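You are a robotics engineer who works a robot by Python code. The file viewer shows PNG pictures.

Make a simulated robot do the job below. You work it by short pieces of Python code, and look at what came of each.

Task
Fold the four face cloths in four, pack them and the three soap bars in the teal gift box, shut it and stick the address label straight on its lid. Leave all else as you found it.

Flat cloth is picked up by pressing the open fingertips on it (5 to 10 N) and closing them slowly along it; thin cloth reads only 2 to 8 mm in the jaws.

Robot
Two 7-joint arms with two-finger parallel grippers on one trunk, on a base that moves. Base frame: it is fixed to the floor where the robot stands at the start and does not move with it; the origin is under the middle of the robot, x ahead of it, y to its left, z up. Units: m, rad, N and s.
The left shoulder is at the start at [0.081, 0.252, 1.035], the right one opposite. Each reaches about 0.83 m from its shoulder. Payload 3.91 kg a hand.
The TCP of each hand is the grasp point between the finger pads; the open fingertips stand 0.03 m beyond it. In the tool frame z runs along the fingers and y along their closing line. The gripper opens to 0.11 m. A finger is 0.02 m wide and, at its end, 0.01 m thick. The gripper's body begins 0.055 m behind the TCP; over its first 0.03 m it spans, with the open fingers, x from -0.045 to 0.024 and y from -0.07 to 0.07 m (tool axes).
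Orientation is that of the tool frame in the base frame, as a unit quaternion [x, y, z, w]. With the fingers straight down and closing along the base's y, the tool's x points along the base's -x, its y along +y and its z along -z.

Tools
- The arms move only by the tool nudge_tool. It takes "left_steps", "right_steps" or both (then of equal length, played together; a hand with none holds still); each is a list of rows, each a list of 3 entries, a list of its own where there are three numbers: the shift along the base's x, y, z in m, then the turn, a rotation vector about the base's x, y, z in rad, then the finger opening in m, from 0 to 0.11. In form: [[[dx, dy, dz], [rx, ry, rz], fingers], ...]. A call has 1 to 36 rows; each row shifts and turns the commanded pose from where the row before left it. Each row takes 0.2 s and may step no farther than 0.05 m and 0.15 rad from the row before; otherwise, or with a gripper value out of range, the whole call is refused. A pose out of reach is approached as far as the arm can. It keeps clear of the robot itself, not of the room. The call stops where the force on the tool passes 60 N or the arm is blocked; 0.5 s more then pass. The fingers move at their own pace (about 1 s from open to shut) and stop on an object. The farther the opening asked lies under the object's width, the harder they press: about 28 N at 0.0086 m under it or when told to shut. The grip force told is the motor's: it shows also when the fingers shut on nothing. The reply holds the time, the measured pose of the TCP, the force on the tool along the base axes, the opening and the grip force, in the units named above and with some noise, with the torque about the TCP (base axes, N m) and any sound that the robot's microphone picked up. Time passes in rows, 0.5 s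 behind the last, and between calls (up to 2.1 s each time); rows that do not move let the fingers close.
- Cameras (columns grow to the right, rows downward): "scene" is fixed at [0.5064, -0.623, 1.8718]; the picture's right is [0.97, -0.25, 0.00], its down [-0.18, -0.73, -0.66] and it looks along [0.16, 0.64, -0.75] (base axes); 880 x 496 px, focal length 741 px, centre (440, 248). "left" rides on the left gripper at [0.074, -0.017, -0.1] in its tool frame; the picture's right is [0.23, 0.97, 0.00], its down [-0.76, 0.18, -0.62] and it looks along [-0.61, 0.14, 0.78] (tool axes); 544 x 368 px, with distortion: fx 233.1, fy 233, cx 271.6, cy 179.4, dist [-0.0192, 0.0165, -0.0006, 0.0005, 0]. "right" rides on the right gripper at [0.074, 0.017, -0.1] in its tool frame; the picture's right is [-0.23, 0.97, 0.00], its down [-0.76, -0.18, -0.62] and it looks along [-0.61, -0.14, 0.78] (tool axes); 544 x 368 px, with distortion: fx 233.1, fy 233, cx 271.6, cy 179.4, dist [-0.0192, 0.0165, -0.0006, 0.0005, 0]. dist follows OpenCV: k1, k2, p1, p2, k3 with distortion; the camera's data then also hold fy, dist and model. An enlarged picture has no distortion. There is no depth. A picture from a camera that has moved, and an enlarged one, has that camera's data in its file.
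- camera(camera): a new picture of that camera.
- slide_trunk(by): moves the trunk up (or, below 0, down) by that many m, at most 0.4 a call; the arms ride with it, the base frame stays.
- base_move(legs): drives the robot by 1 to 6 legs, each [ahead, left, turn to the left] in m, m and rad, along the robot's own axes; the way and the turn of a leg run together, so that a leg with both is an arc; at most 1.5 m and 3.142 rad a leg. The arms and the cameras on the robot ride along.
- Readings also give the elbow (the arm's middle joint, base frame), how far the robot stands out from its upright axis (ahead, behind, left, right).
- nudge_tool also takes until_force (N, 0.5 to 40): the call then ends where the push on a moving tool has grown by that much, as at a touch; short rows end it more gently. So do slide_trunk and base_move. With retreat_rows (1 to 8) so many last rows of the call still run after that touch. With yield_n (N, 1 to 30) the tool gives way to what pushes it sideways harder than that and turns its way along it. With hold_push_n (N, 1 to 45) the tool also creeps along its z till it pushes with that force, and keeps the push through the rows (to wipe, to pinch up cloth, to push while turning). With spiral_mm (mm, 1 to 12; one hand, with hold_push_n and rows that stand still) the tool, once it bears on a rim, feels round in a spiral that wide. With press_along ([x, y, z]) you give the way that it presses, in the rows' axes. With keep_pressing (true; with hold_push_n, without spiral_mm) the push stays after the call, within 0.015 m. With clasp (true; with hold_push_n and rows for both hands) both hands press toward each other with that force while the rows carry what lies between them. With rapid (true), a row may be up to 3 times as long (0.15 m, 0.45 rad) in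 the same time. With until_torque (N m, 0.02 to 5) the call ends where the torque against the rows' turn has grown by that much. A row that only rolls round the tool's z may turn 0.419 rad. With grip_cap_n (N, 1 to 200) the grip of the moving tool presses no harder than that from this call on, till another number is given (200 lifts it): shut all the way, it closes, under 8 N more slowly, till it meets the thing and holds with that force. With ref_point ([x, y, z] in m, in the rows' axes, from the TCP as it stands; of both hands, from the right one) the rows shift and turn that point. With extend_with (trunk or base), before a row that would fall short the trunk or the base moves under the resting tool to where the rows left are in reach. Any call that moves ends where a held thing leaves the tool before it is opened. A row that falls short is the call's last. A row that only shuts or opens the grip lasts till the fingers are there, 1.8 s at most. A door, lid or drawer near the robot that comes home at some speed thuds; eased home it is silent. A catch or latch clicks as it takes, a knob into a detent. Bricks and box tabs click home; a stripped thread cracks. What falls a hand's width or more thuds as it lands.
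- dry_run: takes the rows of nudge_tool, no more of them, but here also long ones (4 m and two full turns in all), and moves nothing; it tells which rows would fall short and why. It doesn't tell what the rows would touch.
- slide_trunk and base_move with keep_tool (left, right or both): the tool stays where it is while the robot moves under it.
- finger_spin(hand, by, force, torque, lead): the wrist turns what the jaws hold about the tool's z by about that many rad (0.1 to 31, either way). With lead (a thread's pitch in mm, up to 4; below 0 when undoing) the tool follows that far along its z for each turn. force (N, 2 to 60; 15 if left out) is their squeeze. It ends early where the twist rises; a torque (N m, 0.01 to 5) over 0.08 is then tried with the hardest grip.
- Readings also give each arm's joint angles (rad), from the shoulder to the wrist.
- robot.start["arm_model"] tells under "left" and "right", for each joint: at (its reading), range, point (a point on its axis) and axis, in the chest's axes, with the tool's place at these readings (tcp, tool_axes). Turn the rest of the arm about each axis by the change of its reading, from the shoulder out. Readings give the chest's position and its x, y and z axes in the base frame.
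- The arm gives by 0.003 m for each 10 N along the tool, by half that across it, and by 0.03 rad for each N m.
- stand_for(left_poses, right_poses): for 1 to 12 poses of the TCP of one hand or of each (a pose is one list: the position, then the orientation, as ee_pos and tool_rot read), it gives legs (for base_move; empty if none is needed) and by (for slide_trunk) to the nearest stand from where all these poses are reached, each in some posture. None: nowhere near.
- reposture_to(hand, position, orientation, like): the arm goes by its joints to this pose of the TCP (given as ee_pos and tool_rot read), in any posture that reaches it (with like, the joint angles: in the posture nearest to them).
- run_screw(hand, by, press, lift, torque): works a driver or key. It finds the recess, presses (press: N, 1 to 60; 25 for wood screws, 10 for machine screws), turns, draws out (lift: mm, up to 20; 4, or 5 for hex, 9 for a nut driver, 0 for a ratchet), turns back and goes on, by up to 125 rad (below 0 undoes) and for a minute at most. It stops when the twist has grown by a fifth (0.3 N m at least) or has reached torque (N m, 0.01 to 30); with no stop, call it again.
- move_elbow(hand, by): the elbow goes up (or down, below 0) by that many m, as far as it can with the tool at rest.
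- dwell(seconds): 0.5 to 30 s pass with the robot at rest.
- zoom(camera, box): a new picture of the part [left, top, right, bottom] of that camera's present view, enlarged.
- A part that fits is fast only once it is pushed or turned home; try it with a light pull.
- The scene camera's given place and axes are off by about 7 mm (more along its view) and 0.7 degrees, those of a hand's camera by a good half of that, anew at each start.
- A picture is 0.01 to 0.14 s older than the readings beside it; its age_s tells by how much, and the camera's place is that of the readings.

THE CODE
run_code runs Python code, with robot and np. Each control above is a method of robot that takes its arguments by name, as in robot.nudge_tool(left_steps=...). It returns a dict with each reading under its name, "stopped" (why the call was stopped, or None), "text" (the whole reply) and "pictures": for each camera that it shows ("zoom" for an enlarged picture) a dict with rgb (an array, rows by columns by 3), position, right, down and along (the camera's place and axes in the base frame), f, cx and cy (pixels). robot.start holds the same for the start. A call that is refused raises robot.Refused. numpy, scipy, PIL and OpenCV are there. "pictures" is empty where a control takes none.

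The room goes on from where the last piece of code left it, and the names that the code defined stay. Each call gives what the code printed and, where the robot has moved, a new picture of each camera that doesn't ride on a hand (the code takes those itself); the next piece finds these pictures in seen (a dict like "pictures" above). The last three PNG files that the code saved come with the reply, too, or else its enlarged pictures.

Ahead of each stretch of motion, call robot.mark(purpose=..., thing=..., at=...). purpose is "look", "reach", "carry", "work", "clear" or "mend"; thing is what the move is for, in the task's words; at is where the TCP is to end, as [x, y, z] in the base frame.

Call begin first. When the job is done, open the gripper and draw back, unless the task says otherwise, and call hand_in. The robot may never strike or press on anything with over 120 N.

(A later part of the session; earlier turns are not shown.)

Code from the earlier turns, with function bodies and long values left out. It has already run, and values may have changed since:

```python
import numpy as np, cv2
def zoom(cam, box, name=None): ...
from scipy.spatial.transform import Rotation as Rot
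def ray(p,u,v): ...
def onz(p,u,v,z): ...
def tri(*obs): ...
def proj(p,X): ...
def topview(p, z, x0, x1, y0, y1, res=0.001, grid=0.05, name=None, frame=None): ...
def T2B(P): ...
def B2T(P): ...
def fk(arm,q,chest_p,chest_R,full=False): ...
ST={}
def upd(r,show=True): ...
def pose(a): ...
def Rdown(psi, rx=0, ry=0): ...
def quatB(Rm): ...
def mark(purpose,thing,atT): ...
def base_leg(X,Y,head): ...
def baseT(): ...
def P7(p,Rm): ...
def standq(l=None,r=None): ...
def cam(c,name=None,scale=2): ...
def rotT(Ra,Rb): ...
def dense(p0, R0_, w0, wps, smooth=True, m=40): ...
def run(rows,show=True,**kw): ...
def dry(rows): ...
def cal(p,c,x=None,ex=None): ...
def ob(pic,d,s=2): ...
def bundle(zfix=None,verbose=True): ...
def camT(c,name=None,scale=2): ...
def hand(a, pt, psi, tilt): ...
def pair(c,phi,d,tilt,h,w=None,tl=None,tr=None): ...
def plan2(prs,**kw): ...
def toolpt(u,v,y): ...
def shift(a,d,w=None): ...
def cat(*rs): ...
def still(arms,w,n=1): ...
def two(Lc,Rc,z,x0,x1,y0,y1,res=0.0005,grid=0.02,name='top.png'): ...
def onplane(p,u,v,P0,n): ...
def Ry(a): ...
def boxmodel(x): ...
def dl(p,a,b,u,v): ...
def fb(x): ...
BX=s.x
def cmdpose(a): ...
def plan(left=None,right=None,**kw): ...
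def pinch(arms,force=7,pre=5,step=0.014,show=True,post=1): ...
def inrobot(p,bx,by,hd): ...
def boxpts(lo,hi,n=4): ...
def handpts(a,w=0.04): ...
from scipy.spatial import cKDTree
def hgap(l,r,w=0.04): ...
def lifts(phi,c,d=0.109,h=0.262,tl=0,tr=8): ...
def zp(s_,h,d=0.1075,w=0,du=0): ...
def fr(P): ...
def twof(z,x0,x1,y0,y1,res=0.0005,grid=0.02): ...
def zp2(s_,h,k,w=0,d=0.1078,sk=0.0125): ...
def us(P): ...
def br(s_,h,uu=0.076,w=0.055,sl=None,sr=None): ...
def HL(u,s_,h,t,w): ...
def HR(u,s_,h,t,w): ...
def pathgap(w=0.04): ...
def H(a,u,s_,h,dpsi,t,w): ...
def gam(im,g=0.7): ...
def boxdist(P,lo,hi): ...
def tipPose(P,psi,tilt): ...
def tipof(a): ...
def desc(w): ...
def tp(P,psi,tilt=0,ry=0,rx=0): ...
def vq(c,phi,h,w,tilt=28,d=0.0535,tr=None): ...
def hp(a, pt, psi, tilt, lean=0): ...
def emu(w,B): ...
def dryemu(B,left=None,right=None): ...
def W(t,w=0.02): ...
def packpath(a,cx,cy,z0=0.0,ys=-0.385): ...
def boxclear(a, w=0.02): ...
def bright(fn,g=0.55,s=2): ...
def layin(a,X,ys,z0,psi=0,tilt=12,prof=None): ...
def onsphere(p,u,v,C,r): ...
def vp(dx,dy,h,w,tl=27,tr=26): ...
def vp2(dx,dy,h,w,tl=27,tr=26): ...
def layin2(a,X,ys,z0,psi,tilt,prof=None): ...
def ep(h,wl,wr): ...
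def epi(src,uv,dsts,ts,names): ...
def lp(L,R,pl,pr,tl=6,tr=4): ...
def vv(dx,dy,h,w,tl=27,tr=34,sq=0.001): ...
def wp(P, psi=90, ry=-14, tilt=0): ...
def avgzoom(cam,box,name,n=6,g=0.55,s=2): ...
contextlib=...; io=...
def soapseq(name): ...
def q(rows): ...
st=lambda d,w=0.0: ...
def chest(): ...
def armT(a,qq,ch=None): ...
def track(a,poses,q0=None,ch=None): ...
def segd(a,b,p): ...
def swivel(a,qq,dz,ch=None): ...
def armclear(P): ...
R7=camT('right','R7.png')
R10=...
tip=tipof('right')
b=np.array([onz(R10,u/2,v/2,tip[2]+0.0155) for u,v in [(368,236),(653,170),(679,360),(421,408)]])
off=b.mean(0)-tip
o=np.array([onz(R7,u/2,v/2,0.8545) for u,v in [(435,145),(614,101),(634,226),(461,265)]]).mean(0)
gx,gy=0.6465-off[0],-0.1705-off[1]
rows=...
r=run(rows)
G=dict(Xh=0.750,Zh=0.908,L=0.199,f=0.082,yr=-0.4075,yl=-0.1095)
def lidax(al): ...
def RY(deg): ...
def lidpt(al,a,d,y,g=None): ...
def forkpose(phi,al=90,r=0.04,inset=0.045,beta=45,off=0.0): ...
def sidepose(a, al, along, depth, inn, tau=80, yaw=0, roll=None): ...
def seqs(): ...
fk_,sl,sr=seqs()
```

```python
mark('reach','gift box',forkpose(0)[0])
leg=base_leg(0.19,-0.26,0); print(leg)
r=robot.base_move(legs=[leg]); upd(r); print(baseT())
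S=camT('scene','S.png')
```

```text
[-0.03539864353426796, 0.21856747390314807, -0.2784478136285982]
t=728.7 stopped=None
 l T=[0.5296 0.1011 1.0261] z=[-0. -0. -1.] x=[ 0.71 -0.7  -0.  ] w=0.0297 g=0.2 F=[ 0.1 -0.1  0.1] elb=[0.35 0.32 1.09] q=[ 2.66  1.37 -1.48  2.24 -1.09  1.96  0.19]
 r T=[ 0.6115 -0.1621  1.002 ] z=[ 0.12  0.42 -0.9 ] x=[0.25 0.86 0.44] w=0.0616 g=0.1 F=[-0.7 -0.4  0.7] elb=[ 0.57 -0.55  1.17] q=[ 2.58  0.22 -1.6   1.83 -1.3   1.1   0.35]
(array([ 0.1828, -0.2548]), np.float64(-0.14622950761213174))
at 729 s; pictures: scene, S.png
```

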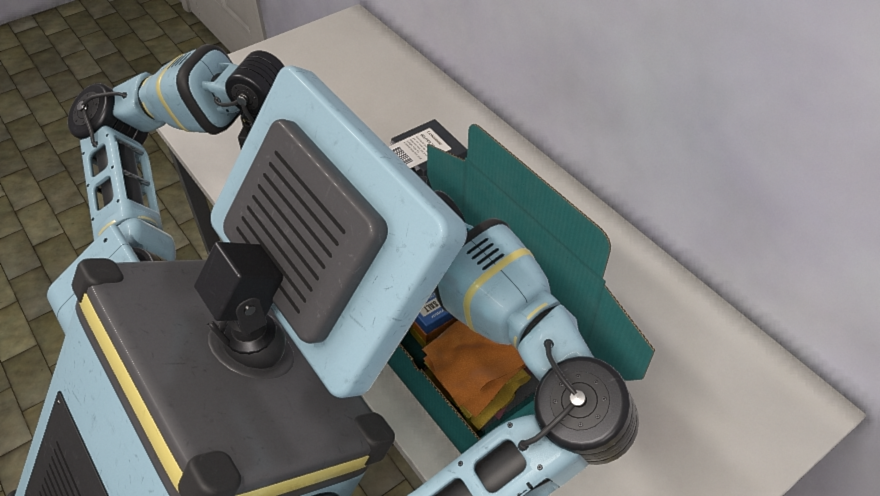

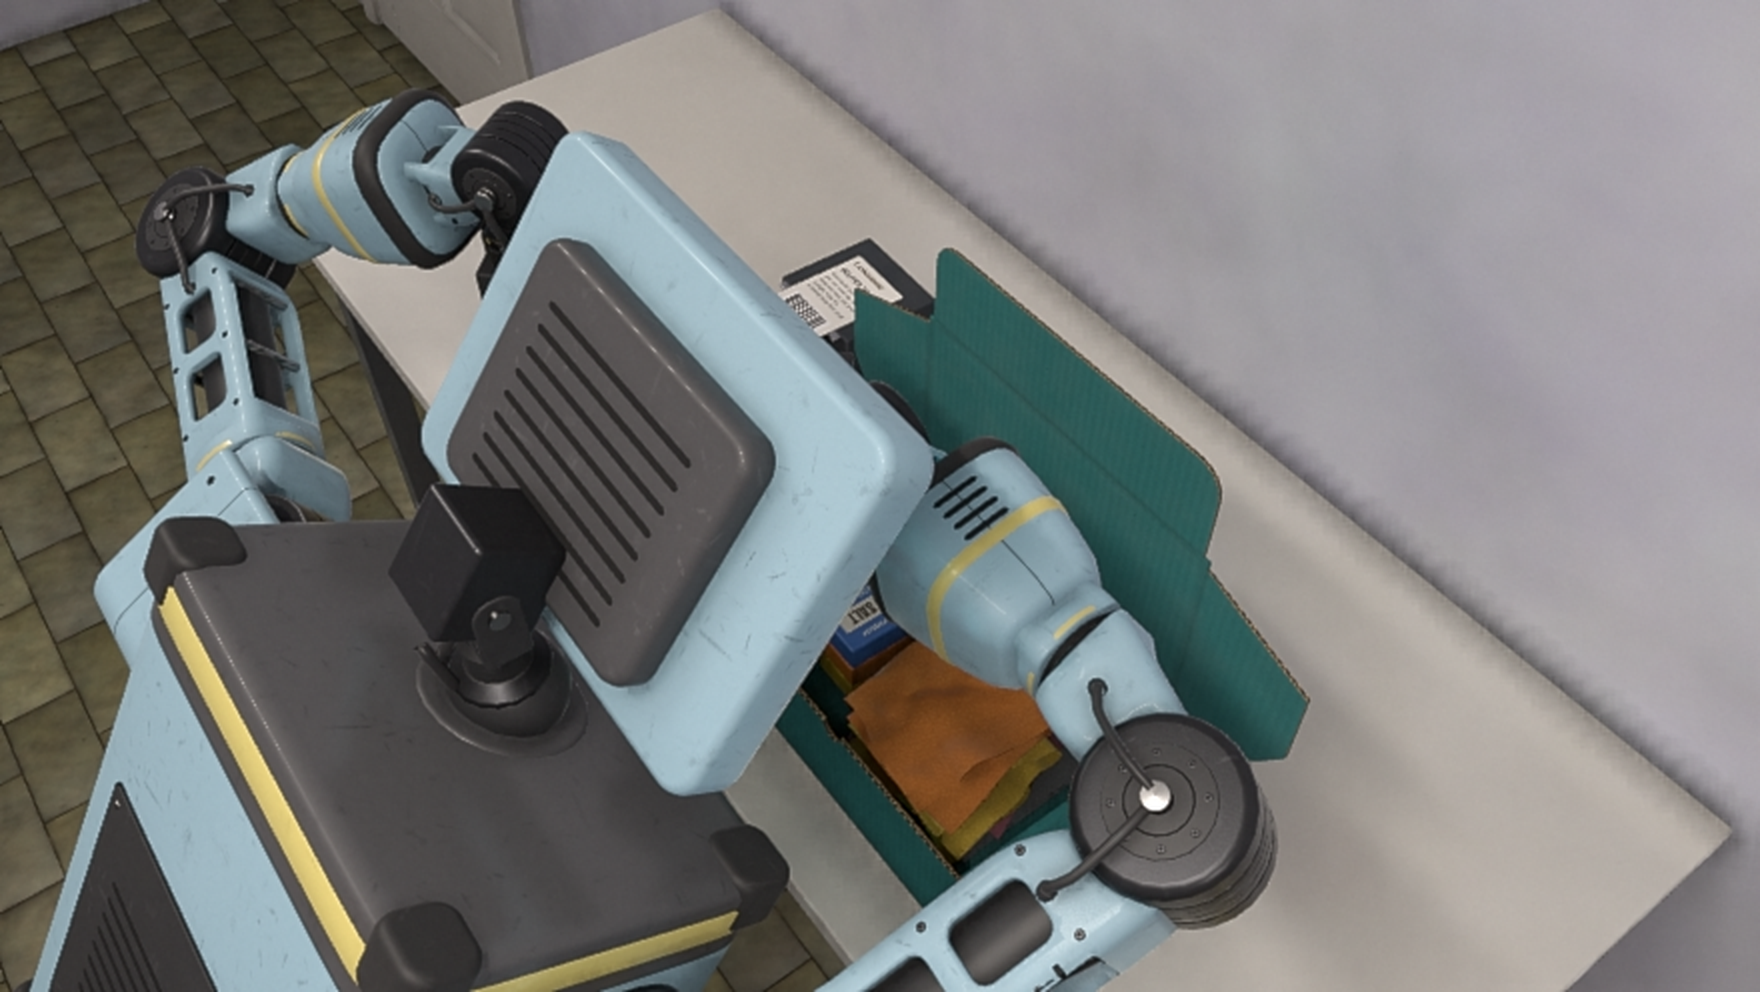

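```python
SZ=avgzoom('scene',[400,100,700,400],'sz.png',n=4,g=0.7,s=1)
def frontview(p,X,z0,z1,y0,y1,res=0.0005,name='fv.png',grid=0.02):
    return topview(p,X,z0,z1,y0,y1,res=res,grid=grid,name=name,frame=lambda P:np.stack([P[:,2],P[:,1],P[:,0]],1))
frontview(SZ,0.754,0.88,1.22,-0.54,0.02);
print(boxmodel(BX))
```

```text
{'frb': array([ 0.5512, -0.4214,  0.8   ]), 'brb': array([ 0.7566, -0.42  ,  0.8   ]), 'frt': array([ 0.5512, -0.4214,  0.9084]), 'brt': array([ 0.7566, -0.42  ,  0.9084]), 'flb': array([ 0.5491, -0.1021,  0.8   ]), 'flt': array([ 0.5491, -0.1021,  0.9084]), 'hr': array([ 0.7551, -0.4095,  0.9084]), 'hl': array([ 0.7531, -0.1113,  0.9084]), 'tr': array([ 0.7552, -0.4095,  1.1077]), 'tl': array([ 0.7532, -0.1113,  1.1077]), 'w1l': array([ 0.7501, -0.014 ,  1.0671]), 'w2l': array([ 0.75  , -0.014 ,  0.9979]), 'w1r': array([ 0.7556, -0.5069,  1.0671]), 'w2r': array([ 0.7556, -0.5069,  0.9979]), 'fl': array([ 0.7524, -0.1153,  1.1568]), 'fr': array([ 0.7544, -0.4055,  1.1568]), 'ftl': array([ 0.7519, -0.1113,  1.1896]), 'ftr': array([ 0.7539, -0.4095,  1.1896])}
at 729 s; pictures: sz.png, fv.png
```

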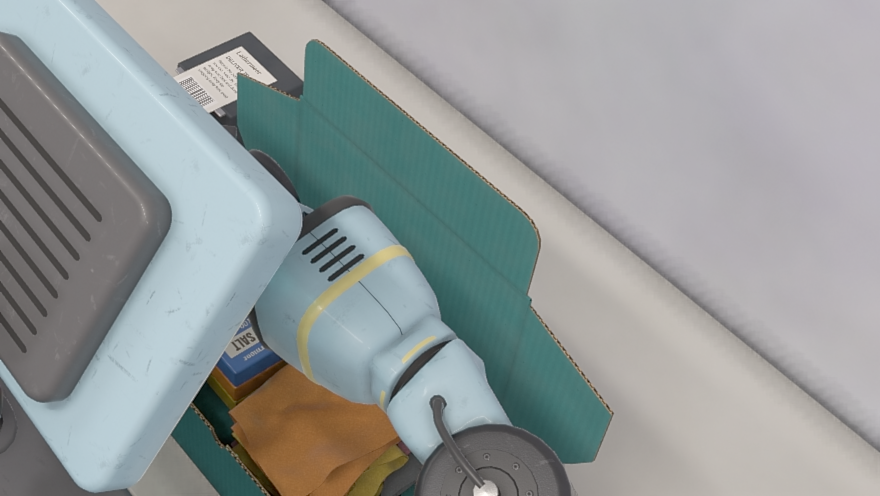

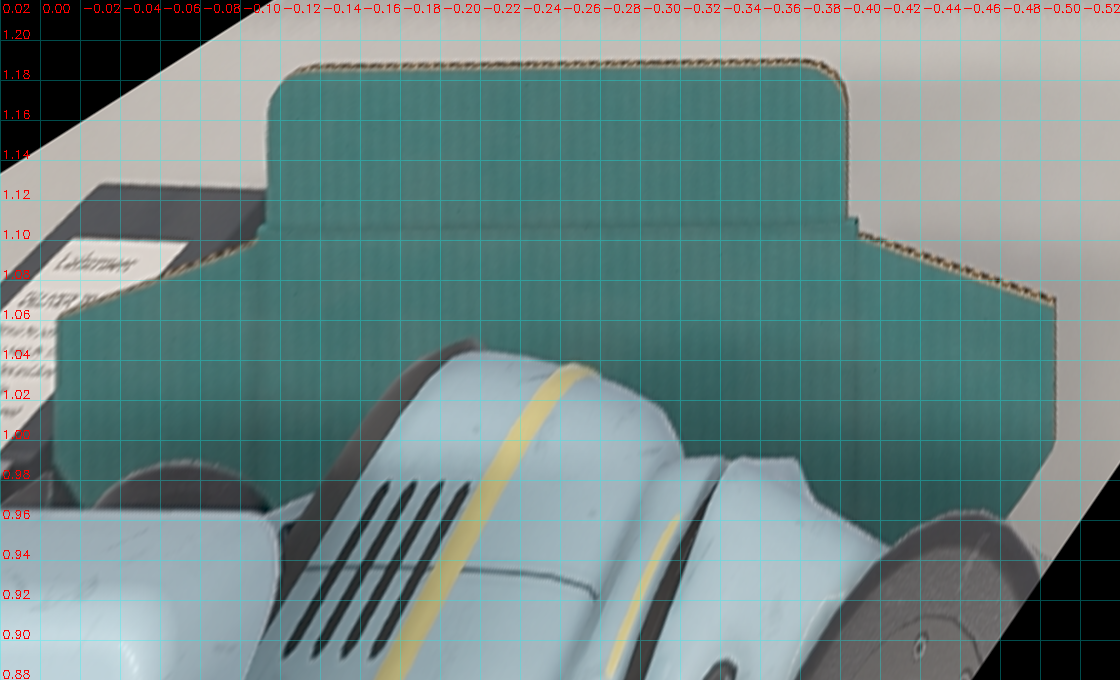

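```python
from matplotlib.path import Path as MPath
def surf(lo,hi,d=0.008):
    lo,hi=np.minimum(lo,hi),np.maximum(lo,hi)
    ax=[np.linspace(l,h,max(2,int(np.ceil((h-l)/d))+1)) for l,h in zip(lo,hi)]
    P=np.stack(np.meshgrid(*ax,indexing='ij'),-1).reshape(-1,3)
    return P[((P==lo)|(P==hi)).any(1)]
def handparts(a,w):
    s=-1 if a=='left' else 1
    M=np.array([[-0.23*s,0.97,0],[-0.76,-0.18*s,-0.62],[-0.61,-0.14*s,0.78]])
    cam_=surf(np.array([-0.017,-0.016,-0.026]),np.array([0.017,0.016,0.0]))@M+[0.074,0.017*s,-0.1]
    A=np.array
    body=np.vstack([cam_,surf(A([-0.025,-0.07,-0.115]),A([0.025,0.07,-0.055])),surf(A([-0.047,-0.03,-0.115]),A([-0.025,0.03,-0.06])),surf(A([-0.04,-0.04,-0.15]),A([0.04,0.04,-0.115])),surf(A([-0.045,-0.045,-0.235]),A([0.045,0.045,-0.15]))])
    f={k:np.vstack([surf(A([-0.01,sg*w/2,0.005]),A([0.01,sg*(w/2+0.010),0.03]),0.004),surf(A([-0.01,sg*w/2,-0.055]),A([0.01,sg*(w/2+0.018),0.005]),0.005)]) for k,sg in(('f+',1),('f-',-1))}
    return dict(body=body,**f)
def polyfill(poly,d=0.004):
    poly=np.array(poly); lo,hi=poly.min(0),poly.max(0)
    P=np.stack(np.meshgrid(np.arange(lo[0],hi[0],d),np.arange(lo[1],hi[1],d)),-1).reshape(-1,2)
    x,y=P.T; ins=np.zeros(len(P),bool)
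    for (x1,y1),(x2,y2) in zip(poly,np.roll(poly,-1,0)):
        if y1!=y2: ins^=((y1>y)!=(y2>y))&(x<(x2-x1)*(y-y1)/(y2-y1)+x1)
    E=np.vstack([np.linspace(p,q_,int(np.linalg.norm(q_-p)/d)+2) for p,q_ in zip(poly,np.roll(poly,-1,0))])
    return np.vstack([P[ins],E])
WING=polyfill([(0.005,0),(0.03,0.04),(0.055,0.07),(0.09,0.097),(0.159,0.097),(0.194,0)])
def boxcloud(al,phi,wl,wr,g=None):
    g=g or G; e,n=lidax(al); H=np.array([g['Xh'],0,g['Zh']]); yv=np.array([0,1.,0]); yr,yl,L,f=g['yr'],g['yl'],g['L'],g['f']; o={}
    P=polyfill([(0,yr),(L,yr),(L,yl),(0,yl)],0.005); o['lid']=H+P[:,:1]*e+P[:,1:]*yv
    P=polyfill([(0,yr+.004),(f-.018,yr+.004),(f,yr+.022),(f,yl-.022),(f-.018,yl-.004),(0,yl-.004)]); p=np.radians(phi)
    o['flap']=H+L*e+P[:,:1]*(e*np.cos(p)+n*np.sin(p))+P[:,1:]*yv
    for k,s,y,w in(('wl',1,yl,wl),('wr',-1,yr,wr)):
        w=np.radians(w); o[k]=H+y*yv+WING[:,:1]*e+WING[:,1:]*(s*yv*np.cos(w)+n*np.sin(w))
    x0,x1=g['Xh']-0.204,g['Xh']+0.0015; A=np.array
    o['walls']=np.vstack([surf(A([x0,yr-.012,.8]),A([x0+.003,yl+.012,g['Zh']]),.006),surf(A([x0,yr-.012,.8]),A([x1,yr-.0015,g['Zh']]),.006),surf(A([x0,yl+.0015,.8]),A([x1,yl+.012,g['Zh']]),.006)])
    return o
def gaps(a,p,Rm,w,bc,lim=0.04):
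    out={}
    for k,v in bc.items():
        T_=cKDTree(v)
        for h,P in handparts(a,w).items():
            d=T_.query(P@Rm.T+p)[0].min()
            if d<lim: out[h+':'+k]=round(float(d),3)
    return out
for beta,inset in((45,0.05),(35,0.05)):
  print(beta)
  for ph in (0,60,90,115,130,140):
    print(ph,gaps('right',*forkpose(ph,beta=beta,inset=inset),0.012,boxcloud(90,ph,0,0)))
```

```text
Traceback (most recent call last):
  File "code283", line 1, in <module>
    from matplotlib.path import Path as MPath
ModuleNotFoundError: No module named 'matplotlib'
at 729 s; pictures: none, as the robot has not moved
```

```python
def surf(lo,hi,d=0.008):
    lo,hi=np.minimum(lo,hi),np.maximum(lo,hi)
    ax=[np.linspace(l,h,max(2,int(np.ceil((h-l)/d))+1)) for l,h in zip(lo,hi)]
    P=np.stack(np.meshgrid(*ax,indexing='ij'),-1).reshape(-1,3)
    return P[((P==lo)|(P==hi)).any(1)]
def handparts(a,w):
    s=-1 if a=='left' else 1
    M=np.array([[-0.23*s,0.97,0],[-0.76,-0.18*s,-0.62],[-0.61,-0.14*s,0.78]])
    cam_=surf(np.array([-0.017,-0.016,-0.026]),np.array([0.017,0.016,0.0]))@M+[0.074,0.017*s,-0.1]
    A=np.array
    body=np.vstack([cam_,surf(A([-0.025,-0.07,-0.115]),A([0.025,0.07,-0.055])),surf(A([-0.047,-0.03,-0.115]),A([-0.025,0.03,-0.06])),surf(A([-0.04,-0.04,-0.15]),A([0.04,0.04,-0.115])),surf(A([-0.045,-0.045,-0.235]),A([0.045,0.045,-0.15]))])
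    f={k:np.vstack([surf(A([-0.01,sg*w/2,0.005]),A([0.01,sg*(w/2+0.010),0.03]),0.004),surf(A([-0.01,sg*w/2,-0.055]),A([0.01,sg*(w/2+0.018),0.005]),0.005)]) for k,sg in(('f+',1),('f-',-1))}
    return dict(body=body,**f)
def polyfill(poly,d=0.004):
    poly=np.array(poly); lo,hi=poly.min(0),poly.max(0)
    P=np.stack(np.meshgrid(np.arange(lo[0],hi[0],d),np.arange(lo[1],hi[1],d)),-1).reshape(-1,2)
    x,y=P.T; ins=np.zeros(len(P),bool)
    for (x1,y1),(x2,y2) in zip(poly,np.roll(poly,-1,0)):
        if y1!=y2: ins^=((y1>y)!=(y2>y))&(x<(x2-x1)*(y-y1)/(y2-y1)+x1)
    E=np.vstack([np.linspace(p,q_,int(np.linalg.norm(q_-p)/d)+2) for p,q_ in zip(poly,np.roll(poly,-1,0))])
    return np.vstack([P[ins],E])
WING=polyfill([(0.005,0),(0.03,0.04),(0.055,0.07),(0.09,0.097),(0.159,0.097),(0.194,0)])
def boxcloud(al,phi,wl,wr,g=None):
    g=g or G; e,n=lidax(al); H=np.array([g['Xh'],0,g['Zh']]); yv=np.array([0,1.,0]); yr,yl,L,f=g['yr'],g['yl'],g['L'],g['f']; o={}
    P=polyfill([(0,yr),(L,yr),(L,yl),(0,yl)],0.005); o['lid']=H+P[:,:1]*e+P[:,1:]*yv
    P=polyfill([(0,yr+.004),(f-.018,yr+.004),(f,yr+.022),(f,yl-.022),(f-.018,yl-.004),(0,yl-.004)]); p=np.radians(phi)
    o['flap']=H+L*e+P[:,:1]*(e*np.cos(p)+n*np.sin(p))+P[:,1:]*yv
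    for k,s,y,w in(('wl',1,yl,wl),('wr',-1,yr,wr)):
        w=np.radians(w); o[k]=H+y*yv+WING[:,:1]*e+WING[:,1:]*(s*yv*np.cos(w)+n*np.sin(w))
    x0,x1=g['Xh']-0.204,g['Xh']+0.0015; A=np.array
    o['walls']=np.vstack([surf(A([x0,yr-.012,.8]),A([x0+.003,yl+.012,g['Zh']]),.006),surf(A([x0,yr-.012,.8]),A([x1,yr-.0015,g['Zh']]),.006),surf(A([x0,yl+.0015,.8]),A([x1,yl+.012,g['Zh']]),.006)])
    return o
def gaps(a,p,Rm,w,bc,lim=0.04):
    out={}; HP={h:P@Rm.T+p for h,P in handparts(a,w).items()}
    for k,v in bc.items():
        T_=cKDTree(v)
        for h,P in HP.items():
            d=T_.query(P,distance_upper_bound=lim)[0].min()
            if d<lim: out[h+':'+k]=round(float(d),3)
    return out
for beta,inset in((45,0.05),(35,0.05)):
  print(beta)
  for ph in (0,60,90,115,130,140):
    print(ph,gaps('right',*forkpose(ph,beta=beta,inset=inset),0.012,boxcloud(90,ph,0,0)))
```

```text
45
0 {'f+:lid': 0.034, 'f-:lid': 0.034, 'body:flap': 0.036, 'f+:flap': 0.006, 'f-:flap': 0.006}
60 {'f+:lid': 0.034, 'f-:lid': 0.034, 'body:flap': 0.036, 'f+:flap': 0.006, 'f-:flap': 0.006}
90 {'f+:lid': 0.034, 'f-:lid': 0.033, 'body:flap': 0.036, 'f+:flap': 0.006, 'f-:flap': 0.006}
115 {'f+:lid': 0.032, 'f-:lid': 0.023, 'body:flap': 0.036, 'f+:flap': 0.006, 'f-:flap': 0.006}
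130 {'body:lid': 0.031, 'f+:lid': 0.029, 'f-:lid': 0.015, 'body:flap': 0.036, 'f+:flap': 0.006, 'f-:flap': 0.006, 'body:wr': 0.018, 'f-:wr': 0.034}
140 {'body:lid': 0.014, 'f+:lid': 0.026, 'f-:lid': 0.009, 'body:flap': 0.036, 'f+:flap': 0.006, 'f-:flap': 0.006, 'body:wr': 0.002, 'f-:wr': 0.026, 'body:walls': 0.038}
35
0 {'f+:lid': 0.035, 'f-:lid': 0.035, 'body:flap': 0.035, 'f+:flap': 0.006, 'f-:flap': 0.006}
60 {'f+:lid': 0.035, 'f-:lid': 0.035, 'body:flap': 0.035, 'f+:flap': 0.006, 'f-:flap': 0.006}
90 {'f+:lid': 0.035, 'f-:lid': 0.034, 'body:flap': 0.035, 'f+:flap': 0.006, 'f-:flap': 0.006}
115 {'f+:lid': 0.034, 'f-:lid': 0.024, 'body:flap': 0.035, 'f+:flap': 0.006, 'f-:flap': 0.006}
130 {'body:lid': 0.034, 'f+:lid': 0.03, 'f-:lid': 0.016, 'body:flap': 0.035, 'f+:flap': 0.006, 'f-:flap': 0.006, 'body:wr': 0.028, 'f-:wr': 0.038, 'body:walls': 0.023}
140 {'body:lid': 0.015, 'f+:lid': 0.027, 'f-:lid': 0.01, 'body:flap': 0.035, 'f+:flap': 0.006, 'f-:flap': 0.006, 'body:wr': 0.008, 'f-:wr': 0.031, 'body:walls': 0.008}
at 729 s; pictures: none, as the robot has not moved
```

```python
BETA=42; INS=0.05
def back(pz,d): return pz[0]-pz[1]@[0,0,d],pz[1]
preR=back(forkpose(0,beta=BETA,inset=INS),0.075)
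wr_=[W(tp((0.62,-0.27,1.05),86,30),0.06),W(tp((0.645,-0.38,1.15),89,38),0.06),W(tp((0.70,-0.415,1.208),90,BETA),0.06),W(preR,0.06)]
preL=sidepose('left',90,0.115,-0.056,-0.125,tau=80)
wl_=[W(tp((0.60,0.085,1.01),300,25),0.05),W(tp((0.68,0.06,1.02),285,52),0.065),W(tp((0.76,0.035,1.023),274,72),0.075),W(preL,0.075)]
rows=plan(left=wl_,right=wr_,step=0.042)
print(len(rows['right_steps']),q(rows))
bc=boxcloud(90,0,0,0)
for a,w in(('right',0.06),('left',0.075)):
    print(a,[gaps(a,p,Rm,w,bc,0.03) for p,Rm in zip(*plan.tr[a])])
print([armclear(P) for qq,P in track('right',list(zip(*plan.tr['right'])))])
print(preR[0]+preR[1]@[0,0,.03],preL[0]+preL[1]@[0,0,.03])
```

```text
14 every row is in reach
right [{}, {}, {}, {}, {}, {}, {}, {}, {}, {}, {}, {}, {}, {}, {}]
left [{}, {}, {}, {}, {}, {}, {}, {}, {}, {}, {}, {}, {}, {}, {'f+:wl': 0.028}]
[(np.float64(0.154), np.float64(0.179)), (np.float64(0.155), np.float64(0.182)), (np.float64(0.152), np.float64(0.186)), (np.float64(0.148), np.float64(0.191)), (np.float64(0.145), np.float64(0.197)), (np.float64(0.146), np.float64(0.204)), (np.float64(0.152), np.float64(0.214)), (np.float64(0.166), np.float64(0.226)), (np.float64(0.185), np.float64(0.239)), (np.float64(0.202), np.float64(0.251)), (np.float64(0.221), np.float64(0.263)), (np.float64(0.237), np.float64(0.272)), (np.float64(0.244), np.float64(0.271)), (np.float64(0.235), np.float64(0.255)), (np.float64(0.226), np.float64(0.243))]
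[ 0.75   -0.4077  1.2027] [0.806  0.0155 1.023 ]
at 729 s; pictures: scene
```

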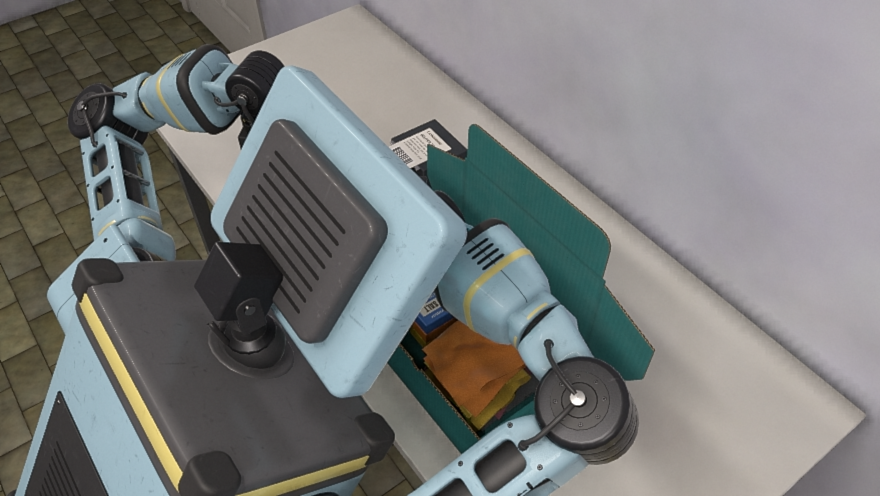

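```python
mark('reach','gift box',forkpose(0,beta=BETA,inset=INS)[0])
r=run(rows); RA=camT('right','RA.png'); LA=camT('left','LA.png')
```

```text
t=731.9 stopped=None
 l T=[0.8058 0.0443 1.0282] z=[ 0.   -0.99 -0.17] x=[-0.   -0.17  0.99] w=0.0748 g=0.2 F=[ 1.3 -0.5  0. ] elb=[0.5  0.24 1.03] q=[ 2.13  0.89 -1.43  1.01 -0.26  1.48 -1.46]
 r T=[ 0.7497 -0.428   1.225 ] z=[-0.    0.67 -0.74] x=[-0.    0.74  0.67] w=0.0616 g=0.1 F=[-0.3 -0.3  0.9] elb=[ 0.53 -0.66  1.17] q=[ 2.6   0.56 -1.25  1.04 -0.88  1.74 -0.74]
 | left joints allow a turn about the tool's z of: [1.745, -4.887] | right joints allow a turn about the tool's z of: [4.014, -2.269]
at 732 s; pictures: scene, RA.png, LA.png
```

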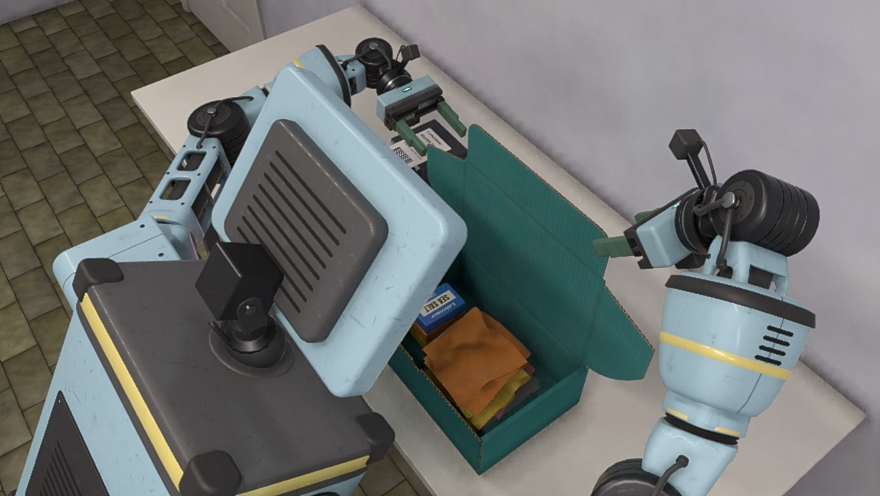

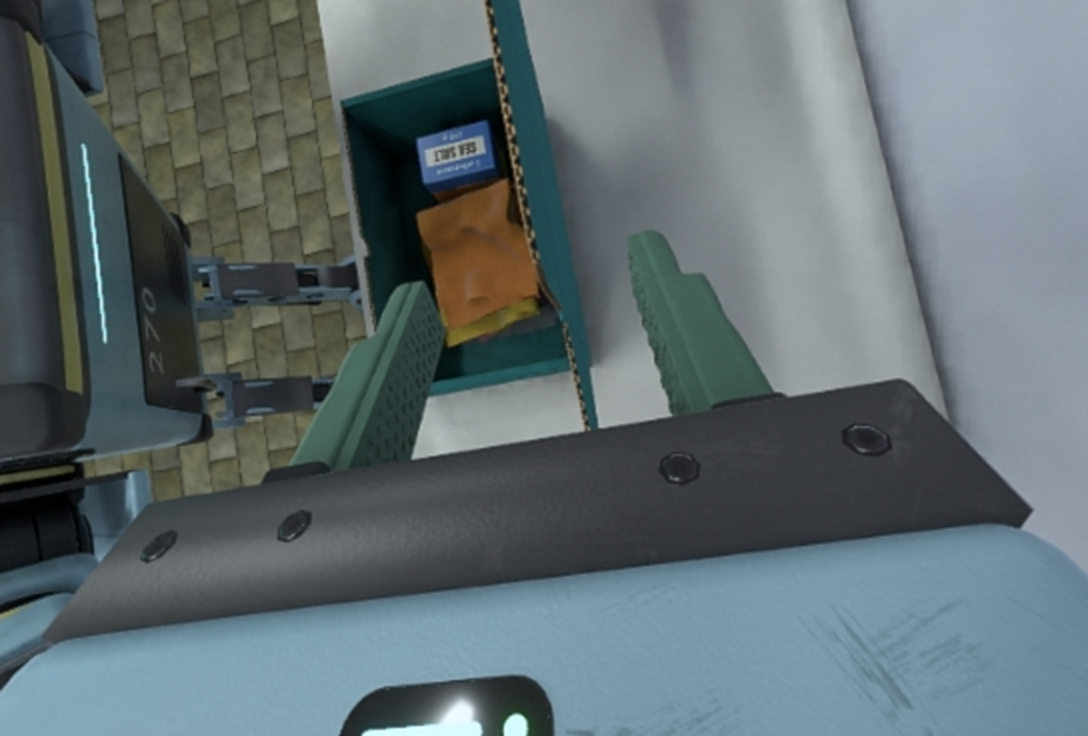

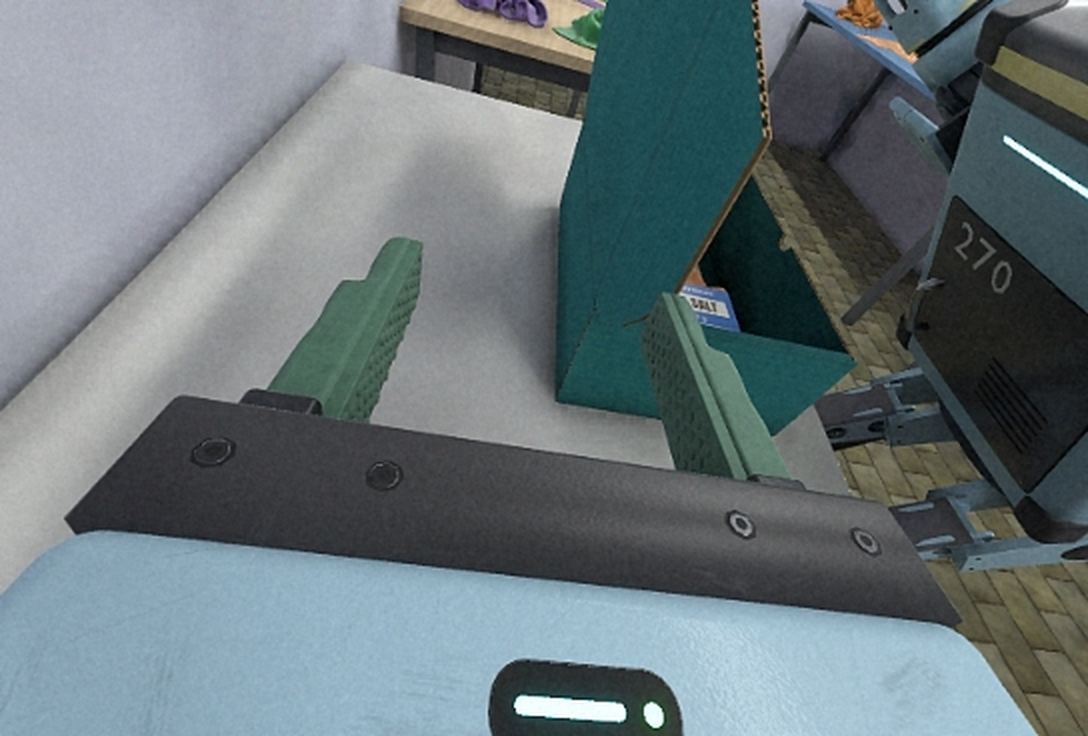

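```python
for u,v in [(490,3),(510,125),(530,240)]: print('flap top',onz(RA,u/2,v/2,1.19))
print('wing root',onz(RA,566/2,326/2,1.103),'FL rim',onz(RA,341/2,103/2,0.908),'BR bottom',onz(RA,592/2,368/2,0.80))
print('L: wing low tip',onz(LA,768/2,138/2,0.998),'BL bottom',onz(LA,557/2,400/2,0.80),'FL rim',onz(LA,853/2,358/2,0.908))
S=avgzoom('scene',[380,90,700,480],'sz.png',n=4,g=0.7,s=2)
frontview(S,0.754,0.88,1.24,-0.54,0.04);
```

```text
flap top [ 0.7507 -0.3001  1.19  ]
flap top [ 0.7504 -0.3468  1.19  ]
flap top [ 0.7506 -0.389   1.19  ]
wing root [ 0.751  -0.4088  1.103 ] FL rim [ 0.5424 -0.1046  0.908 ] BR bottom [ 0.7491 -0.4215  0.8   ]
L: wing low tip [ 0.6145 -0.2756  0.998 ] BL bottom [ 0.744  -0.1195  0.8   ] FL rim [ 0.5316 -0.125   0.908 ]
at 732 s; pictures: sz.png, fv.png
```

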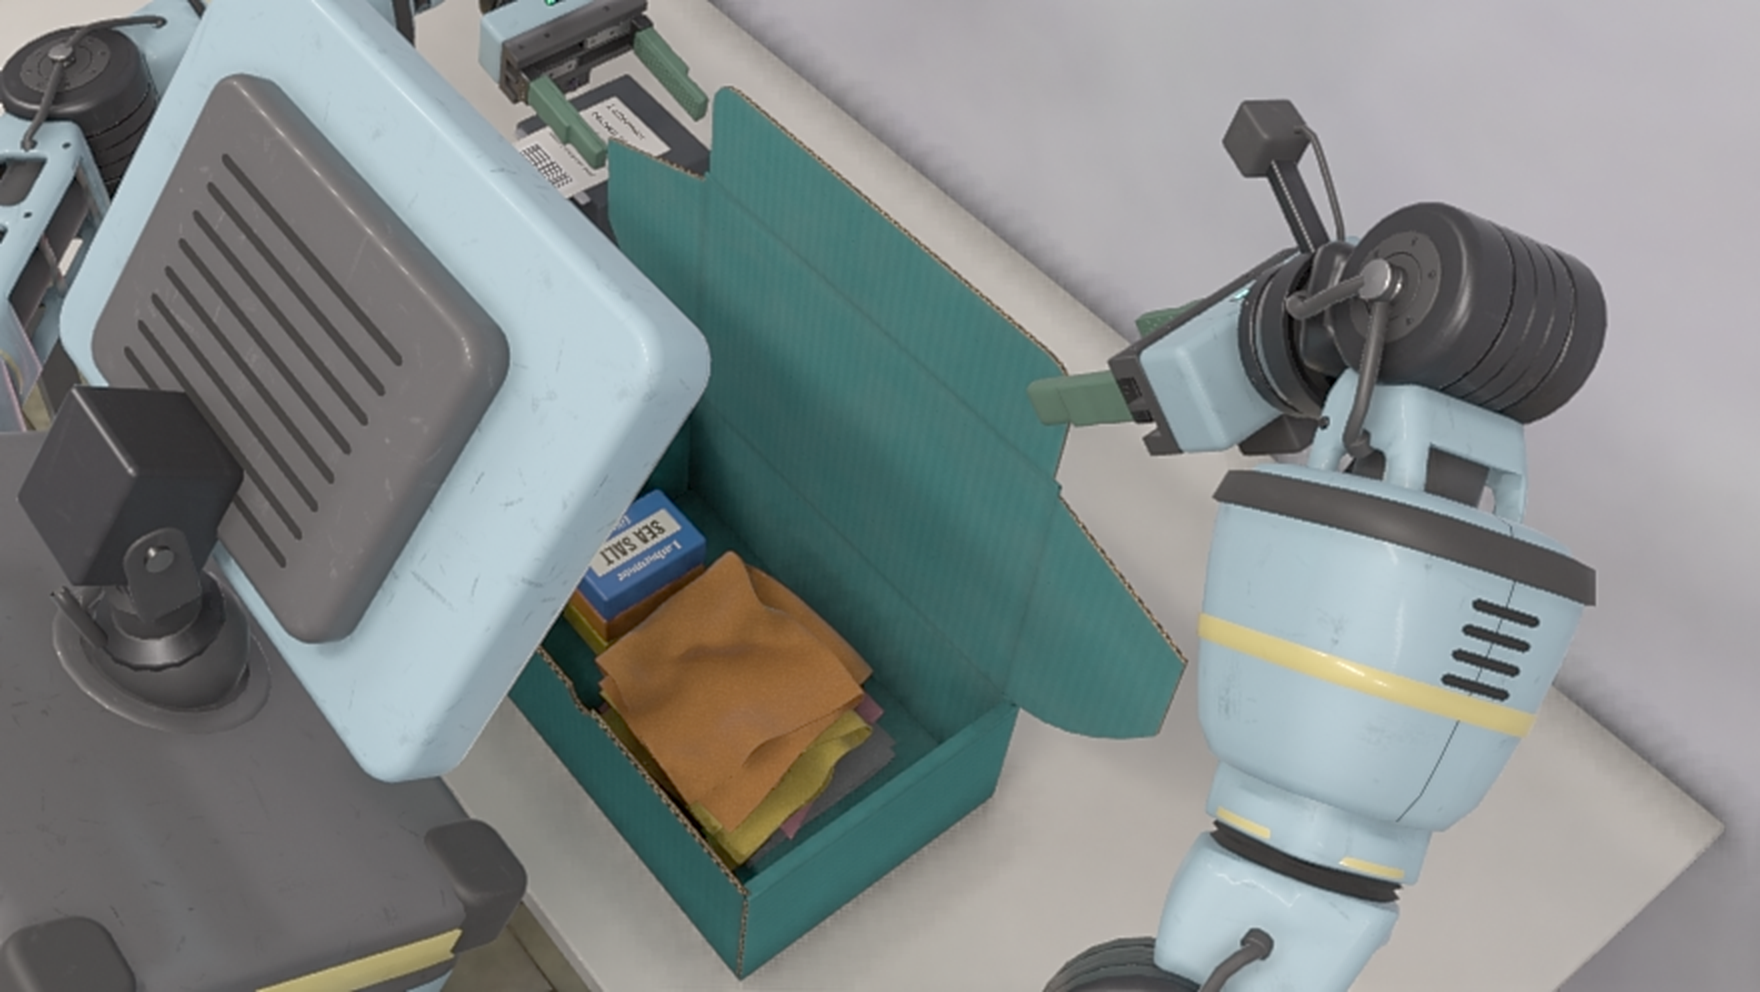

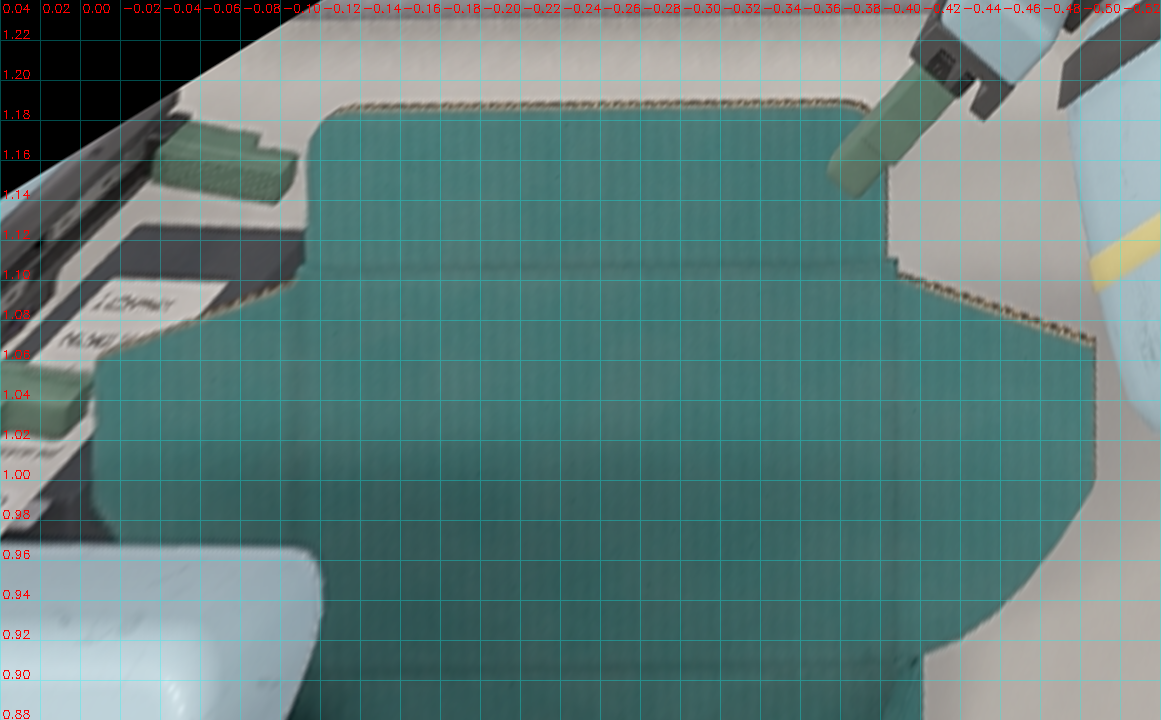

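```python
WING=polyfill([(0.004,0),(0.005,0.012),(0.017,0.04),(0.045,0.067),(0.092,0.097),(0.16,0.097),(0.194,0)])
print('L wing top tip',onz(LA,768/2,138/2,1.067),onz(LA,768/2,138/2,1.072),onplane(LA,768/2,138/2,np.array([0,-0.013,0]),np.array([0,1.,0])) if True else '')
G['Xh']=0.7505
FP=lambda ph,**k:forkpose(ph,beta=BETA,inset=INS,**k)
rows=plan(right=[W(back(FP(0),0.04),0.035),W(FP(0),0.012)],step=0.025)
rows=cat(rows,still(['right'],0.012,1))
r=run(rows); RB=camT('right','RB.png')
```

```text
L wing top tip [ 0.733  -0.0422  1.067 ] [ 0.7415 -0.0253  1.072 ] [ 0.7478 -0.013   1.0756]
t=733.5 stopped=None
 l T=[0.8058 0.0447 1.0279] z=[ 0.   -0.99 -0.17] x=[ 0.   -0.17  0.99] w=0.0748 g=0.1 F=[ 1.2 -0.3 -0.5] elb=[0.5  0.24 1.04] q=[ 2.13  0.9  -1.43  1.02 -0.26  1.47 -1.46]
 r T=[ 0.7506 -0.3772  1.1695] z=[ 0.    0.67 -0.74] x=[0.   0.74 0.67] w=0.0294 g=0.1 F=[-0.7 -0.4  0.5] elb=[ 0.54 -0.66  1.15] q=[ 2.52  0.57 -1.29  1.25 -0.91  1.55 -0.67]
 | right joints allow a turn about the tool's z of: [4.014, -2.443]
at 733 s; pictures: scene, RB.png
```

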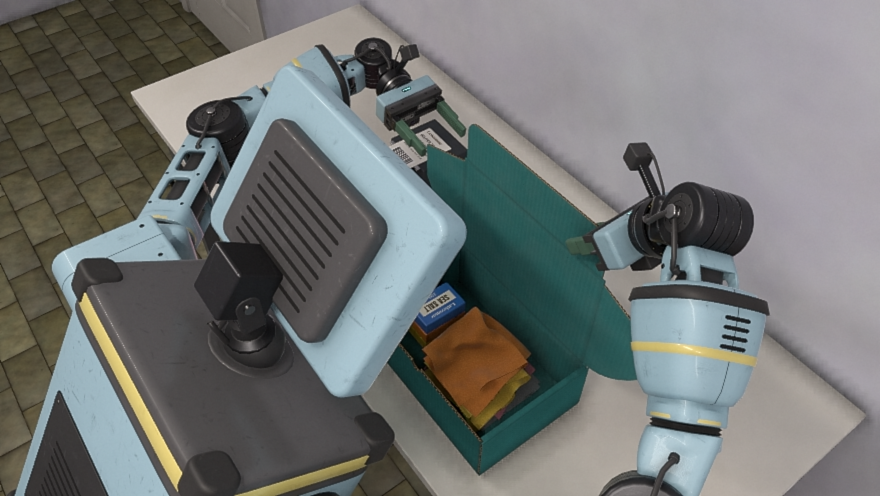

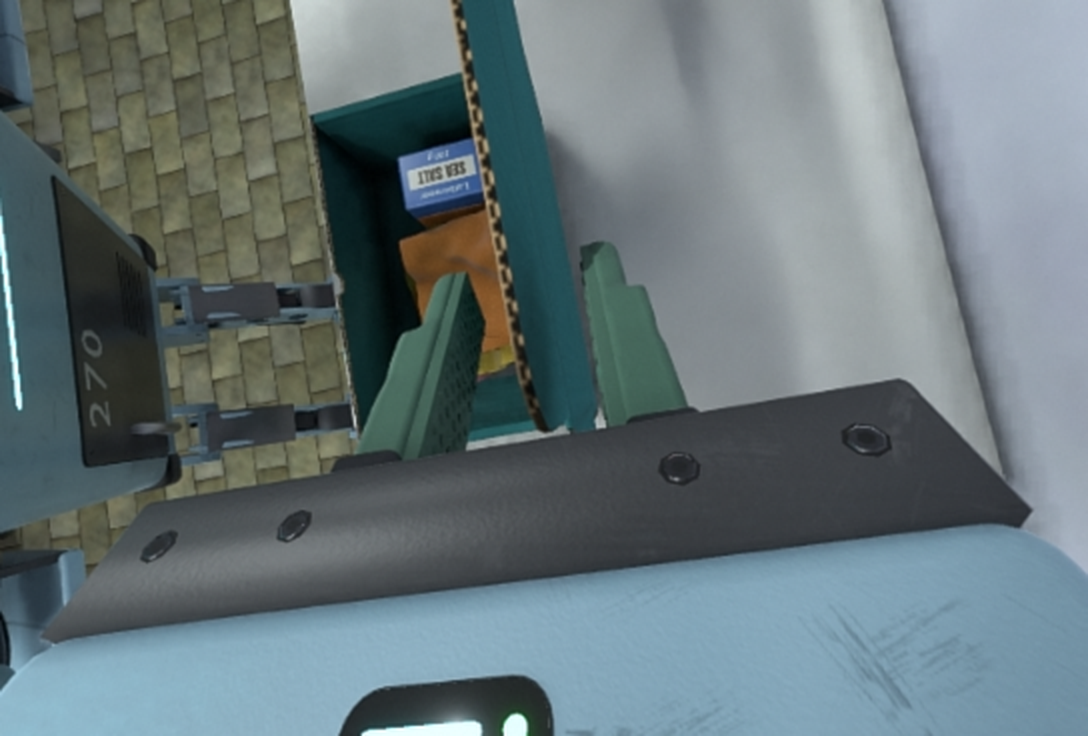

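```python
mark('work','gift box',FP(120)[0])
rows=plan(right=[W(FP(p),0.012) for p in (15,30,45,60,75)],step=0.03,rstep=0.12)
print(len(rows['right_steps']),q(rows))
F0=np.array(ST['right_contact_force'])
r=run(rows); print(B2T(ST['right_contact_force']),[ (k,ST[k]) for k in ST if 'torque' in k]); RC=camT('right','RC.png'); LC=camT('left','LC.png')
```

```text
12 every row is in reach
t=736.4 stopped=None
 l T=[0.8053 0.0447 1.028 ] z=[ 0.   -0.99 -0.17] x=[-0.   -0.17  0.99] w=0.0748 g=0.0 F=[ 1.1 -0.5 -0.4] elb=[0.5  0.24 1.03] q=[ 2.13  0.9  -1.43  1.02 -0.26  1.47 -1.46]
 r T=[ 0.6877 -0.3775  1.1255] z=[ 0.72  0.67 -0.19] x=[-0.65  0.74  0.17] w=0.0130 g=2.1 F=[-2.5 -1.4  6.9] elb=[ 0.45 -0.78  1.08] q=[ 2.34  1.06 -1.31  2.32 -2.15  0.7  -0.47]
 | right joints allow a turn about the tool's z of: [4.538, -2.967]
[-2.4979 -1.3566  6.9   ] [('left_torque', [-0.08, 0.04, -0.17]), ('right_torque', [-0.24, 0.18, 0.06])]
at 736 s; pictures: scene, RC.png, LC.png
```

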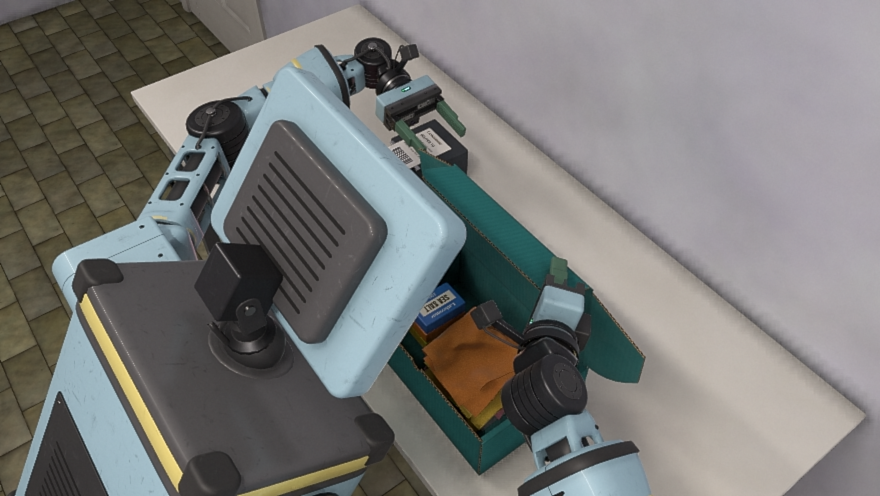

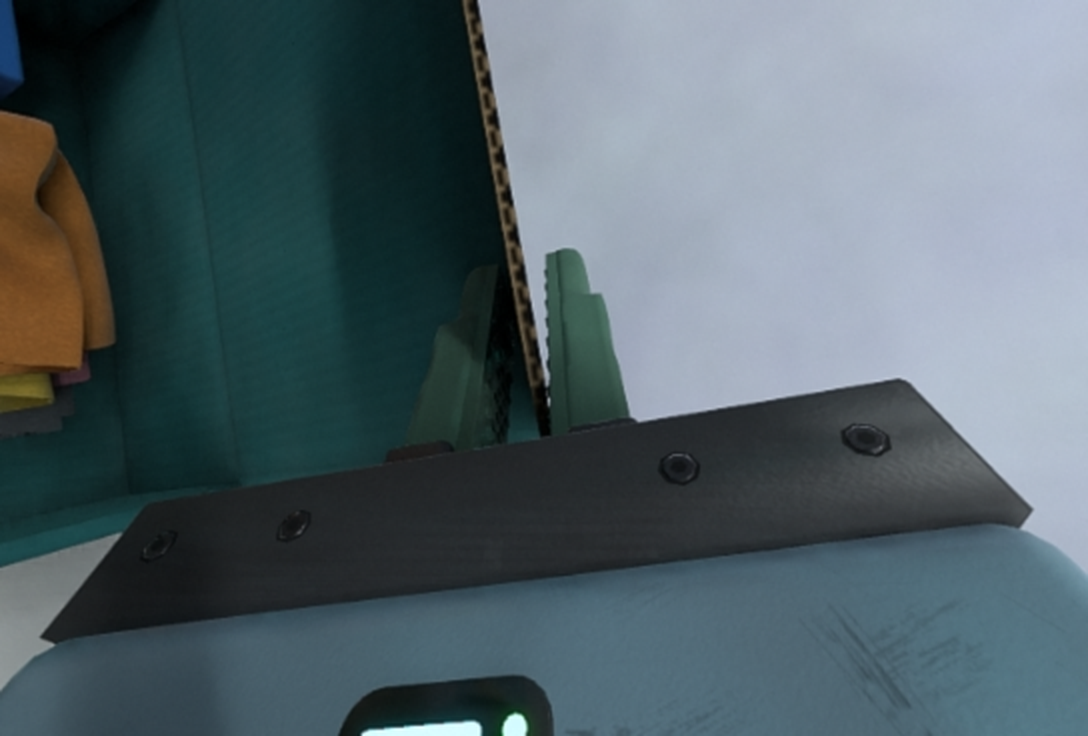

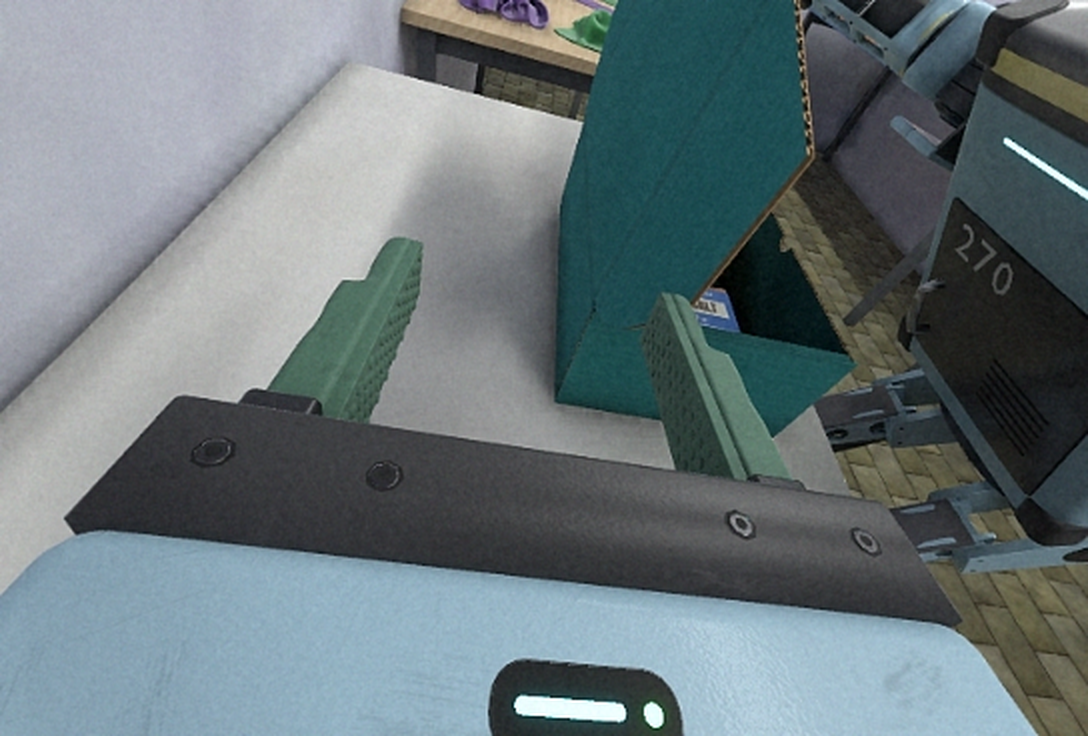

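```python
def wr(a): 
    F=B2T(ST[a+'_contact_force']); M=B2T(ST[a+'_torque']); return np.round(F,1),np.round(M,2)
rows=plan(right=[W(FP(p-2,al=88,r=0.042),0.012) for p in (90,106,122)],step=0.03,rstep=0.12)
print(len(rows['right_steps']),q(rows))
r=run(rows); print(wr('right')); RD=camT('right','RD.png'); LD=camT('left','LD.png')
S=avgzoom('scene',[380,90,700,480],'sz.png',n=3,g=0.7,s=2)
```

```text
8 every row is in reach
t=738.7 stopped=None
 l T=[0.8047 0.0448 1.0281] z=[ 0.   -0.99 -0.17] x=[-0.   -0.17  0.99] w=0.0748 g=0.1 F=[ 1.1 -0.5 -0.6] elb=[0.5  0.24 1.03] q=[ 2.13  0.9  -1.43  1.02 -0.26  1.47 -1.46]
 r T=[ 0.6862 -0.3788  1.0775] z=[0.62 0.67 0.41] x=[-0.56  0.75 -0.36] w=0.0138 g=4.7 F=[-2.4 -3.5 12.6] elb=[ 0.42 -0.72  0.83] q=[ 1.12  0.71 -0.48  2.35 -2.86  0.31 -1.24]
 | right joints allow a turn about the tool's z of: [4.014, -1.745]
(array([-2.4, -3.5, 12.6]), array([-0.13,  0.05,  0.2 ]))
at 739 s; pictures: scene, RD.png, LD.png, sz.png
```

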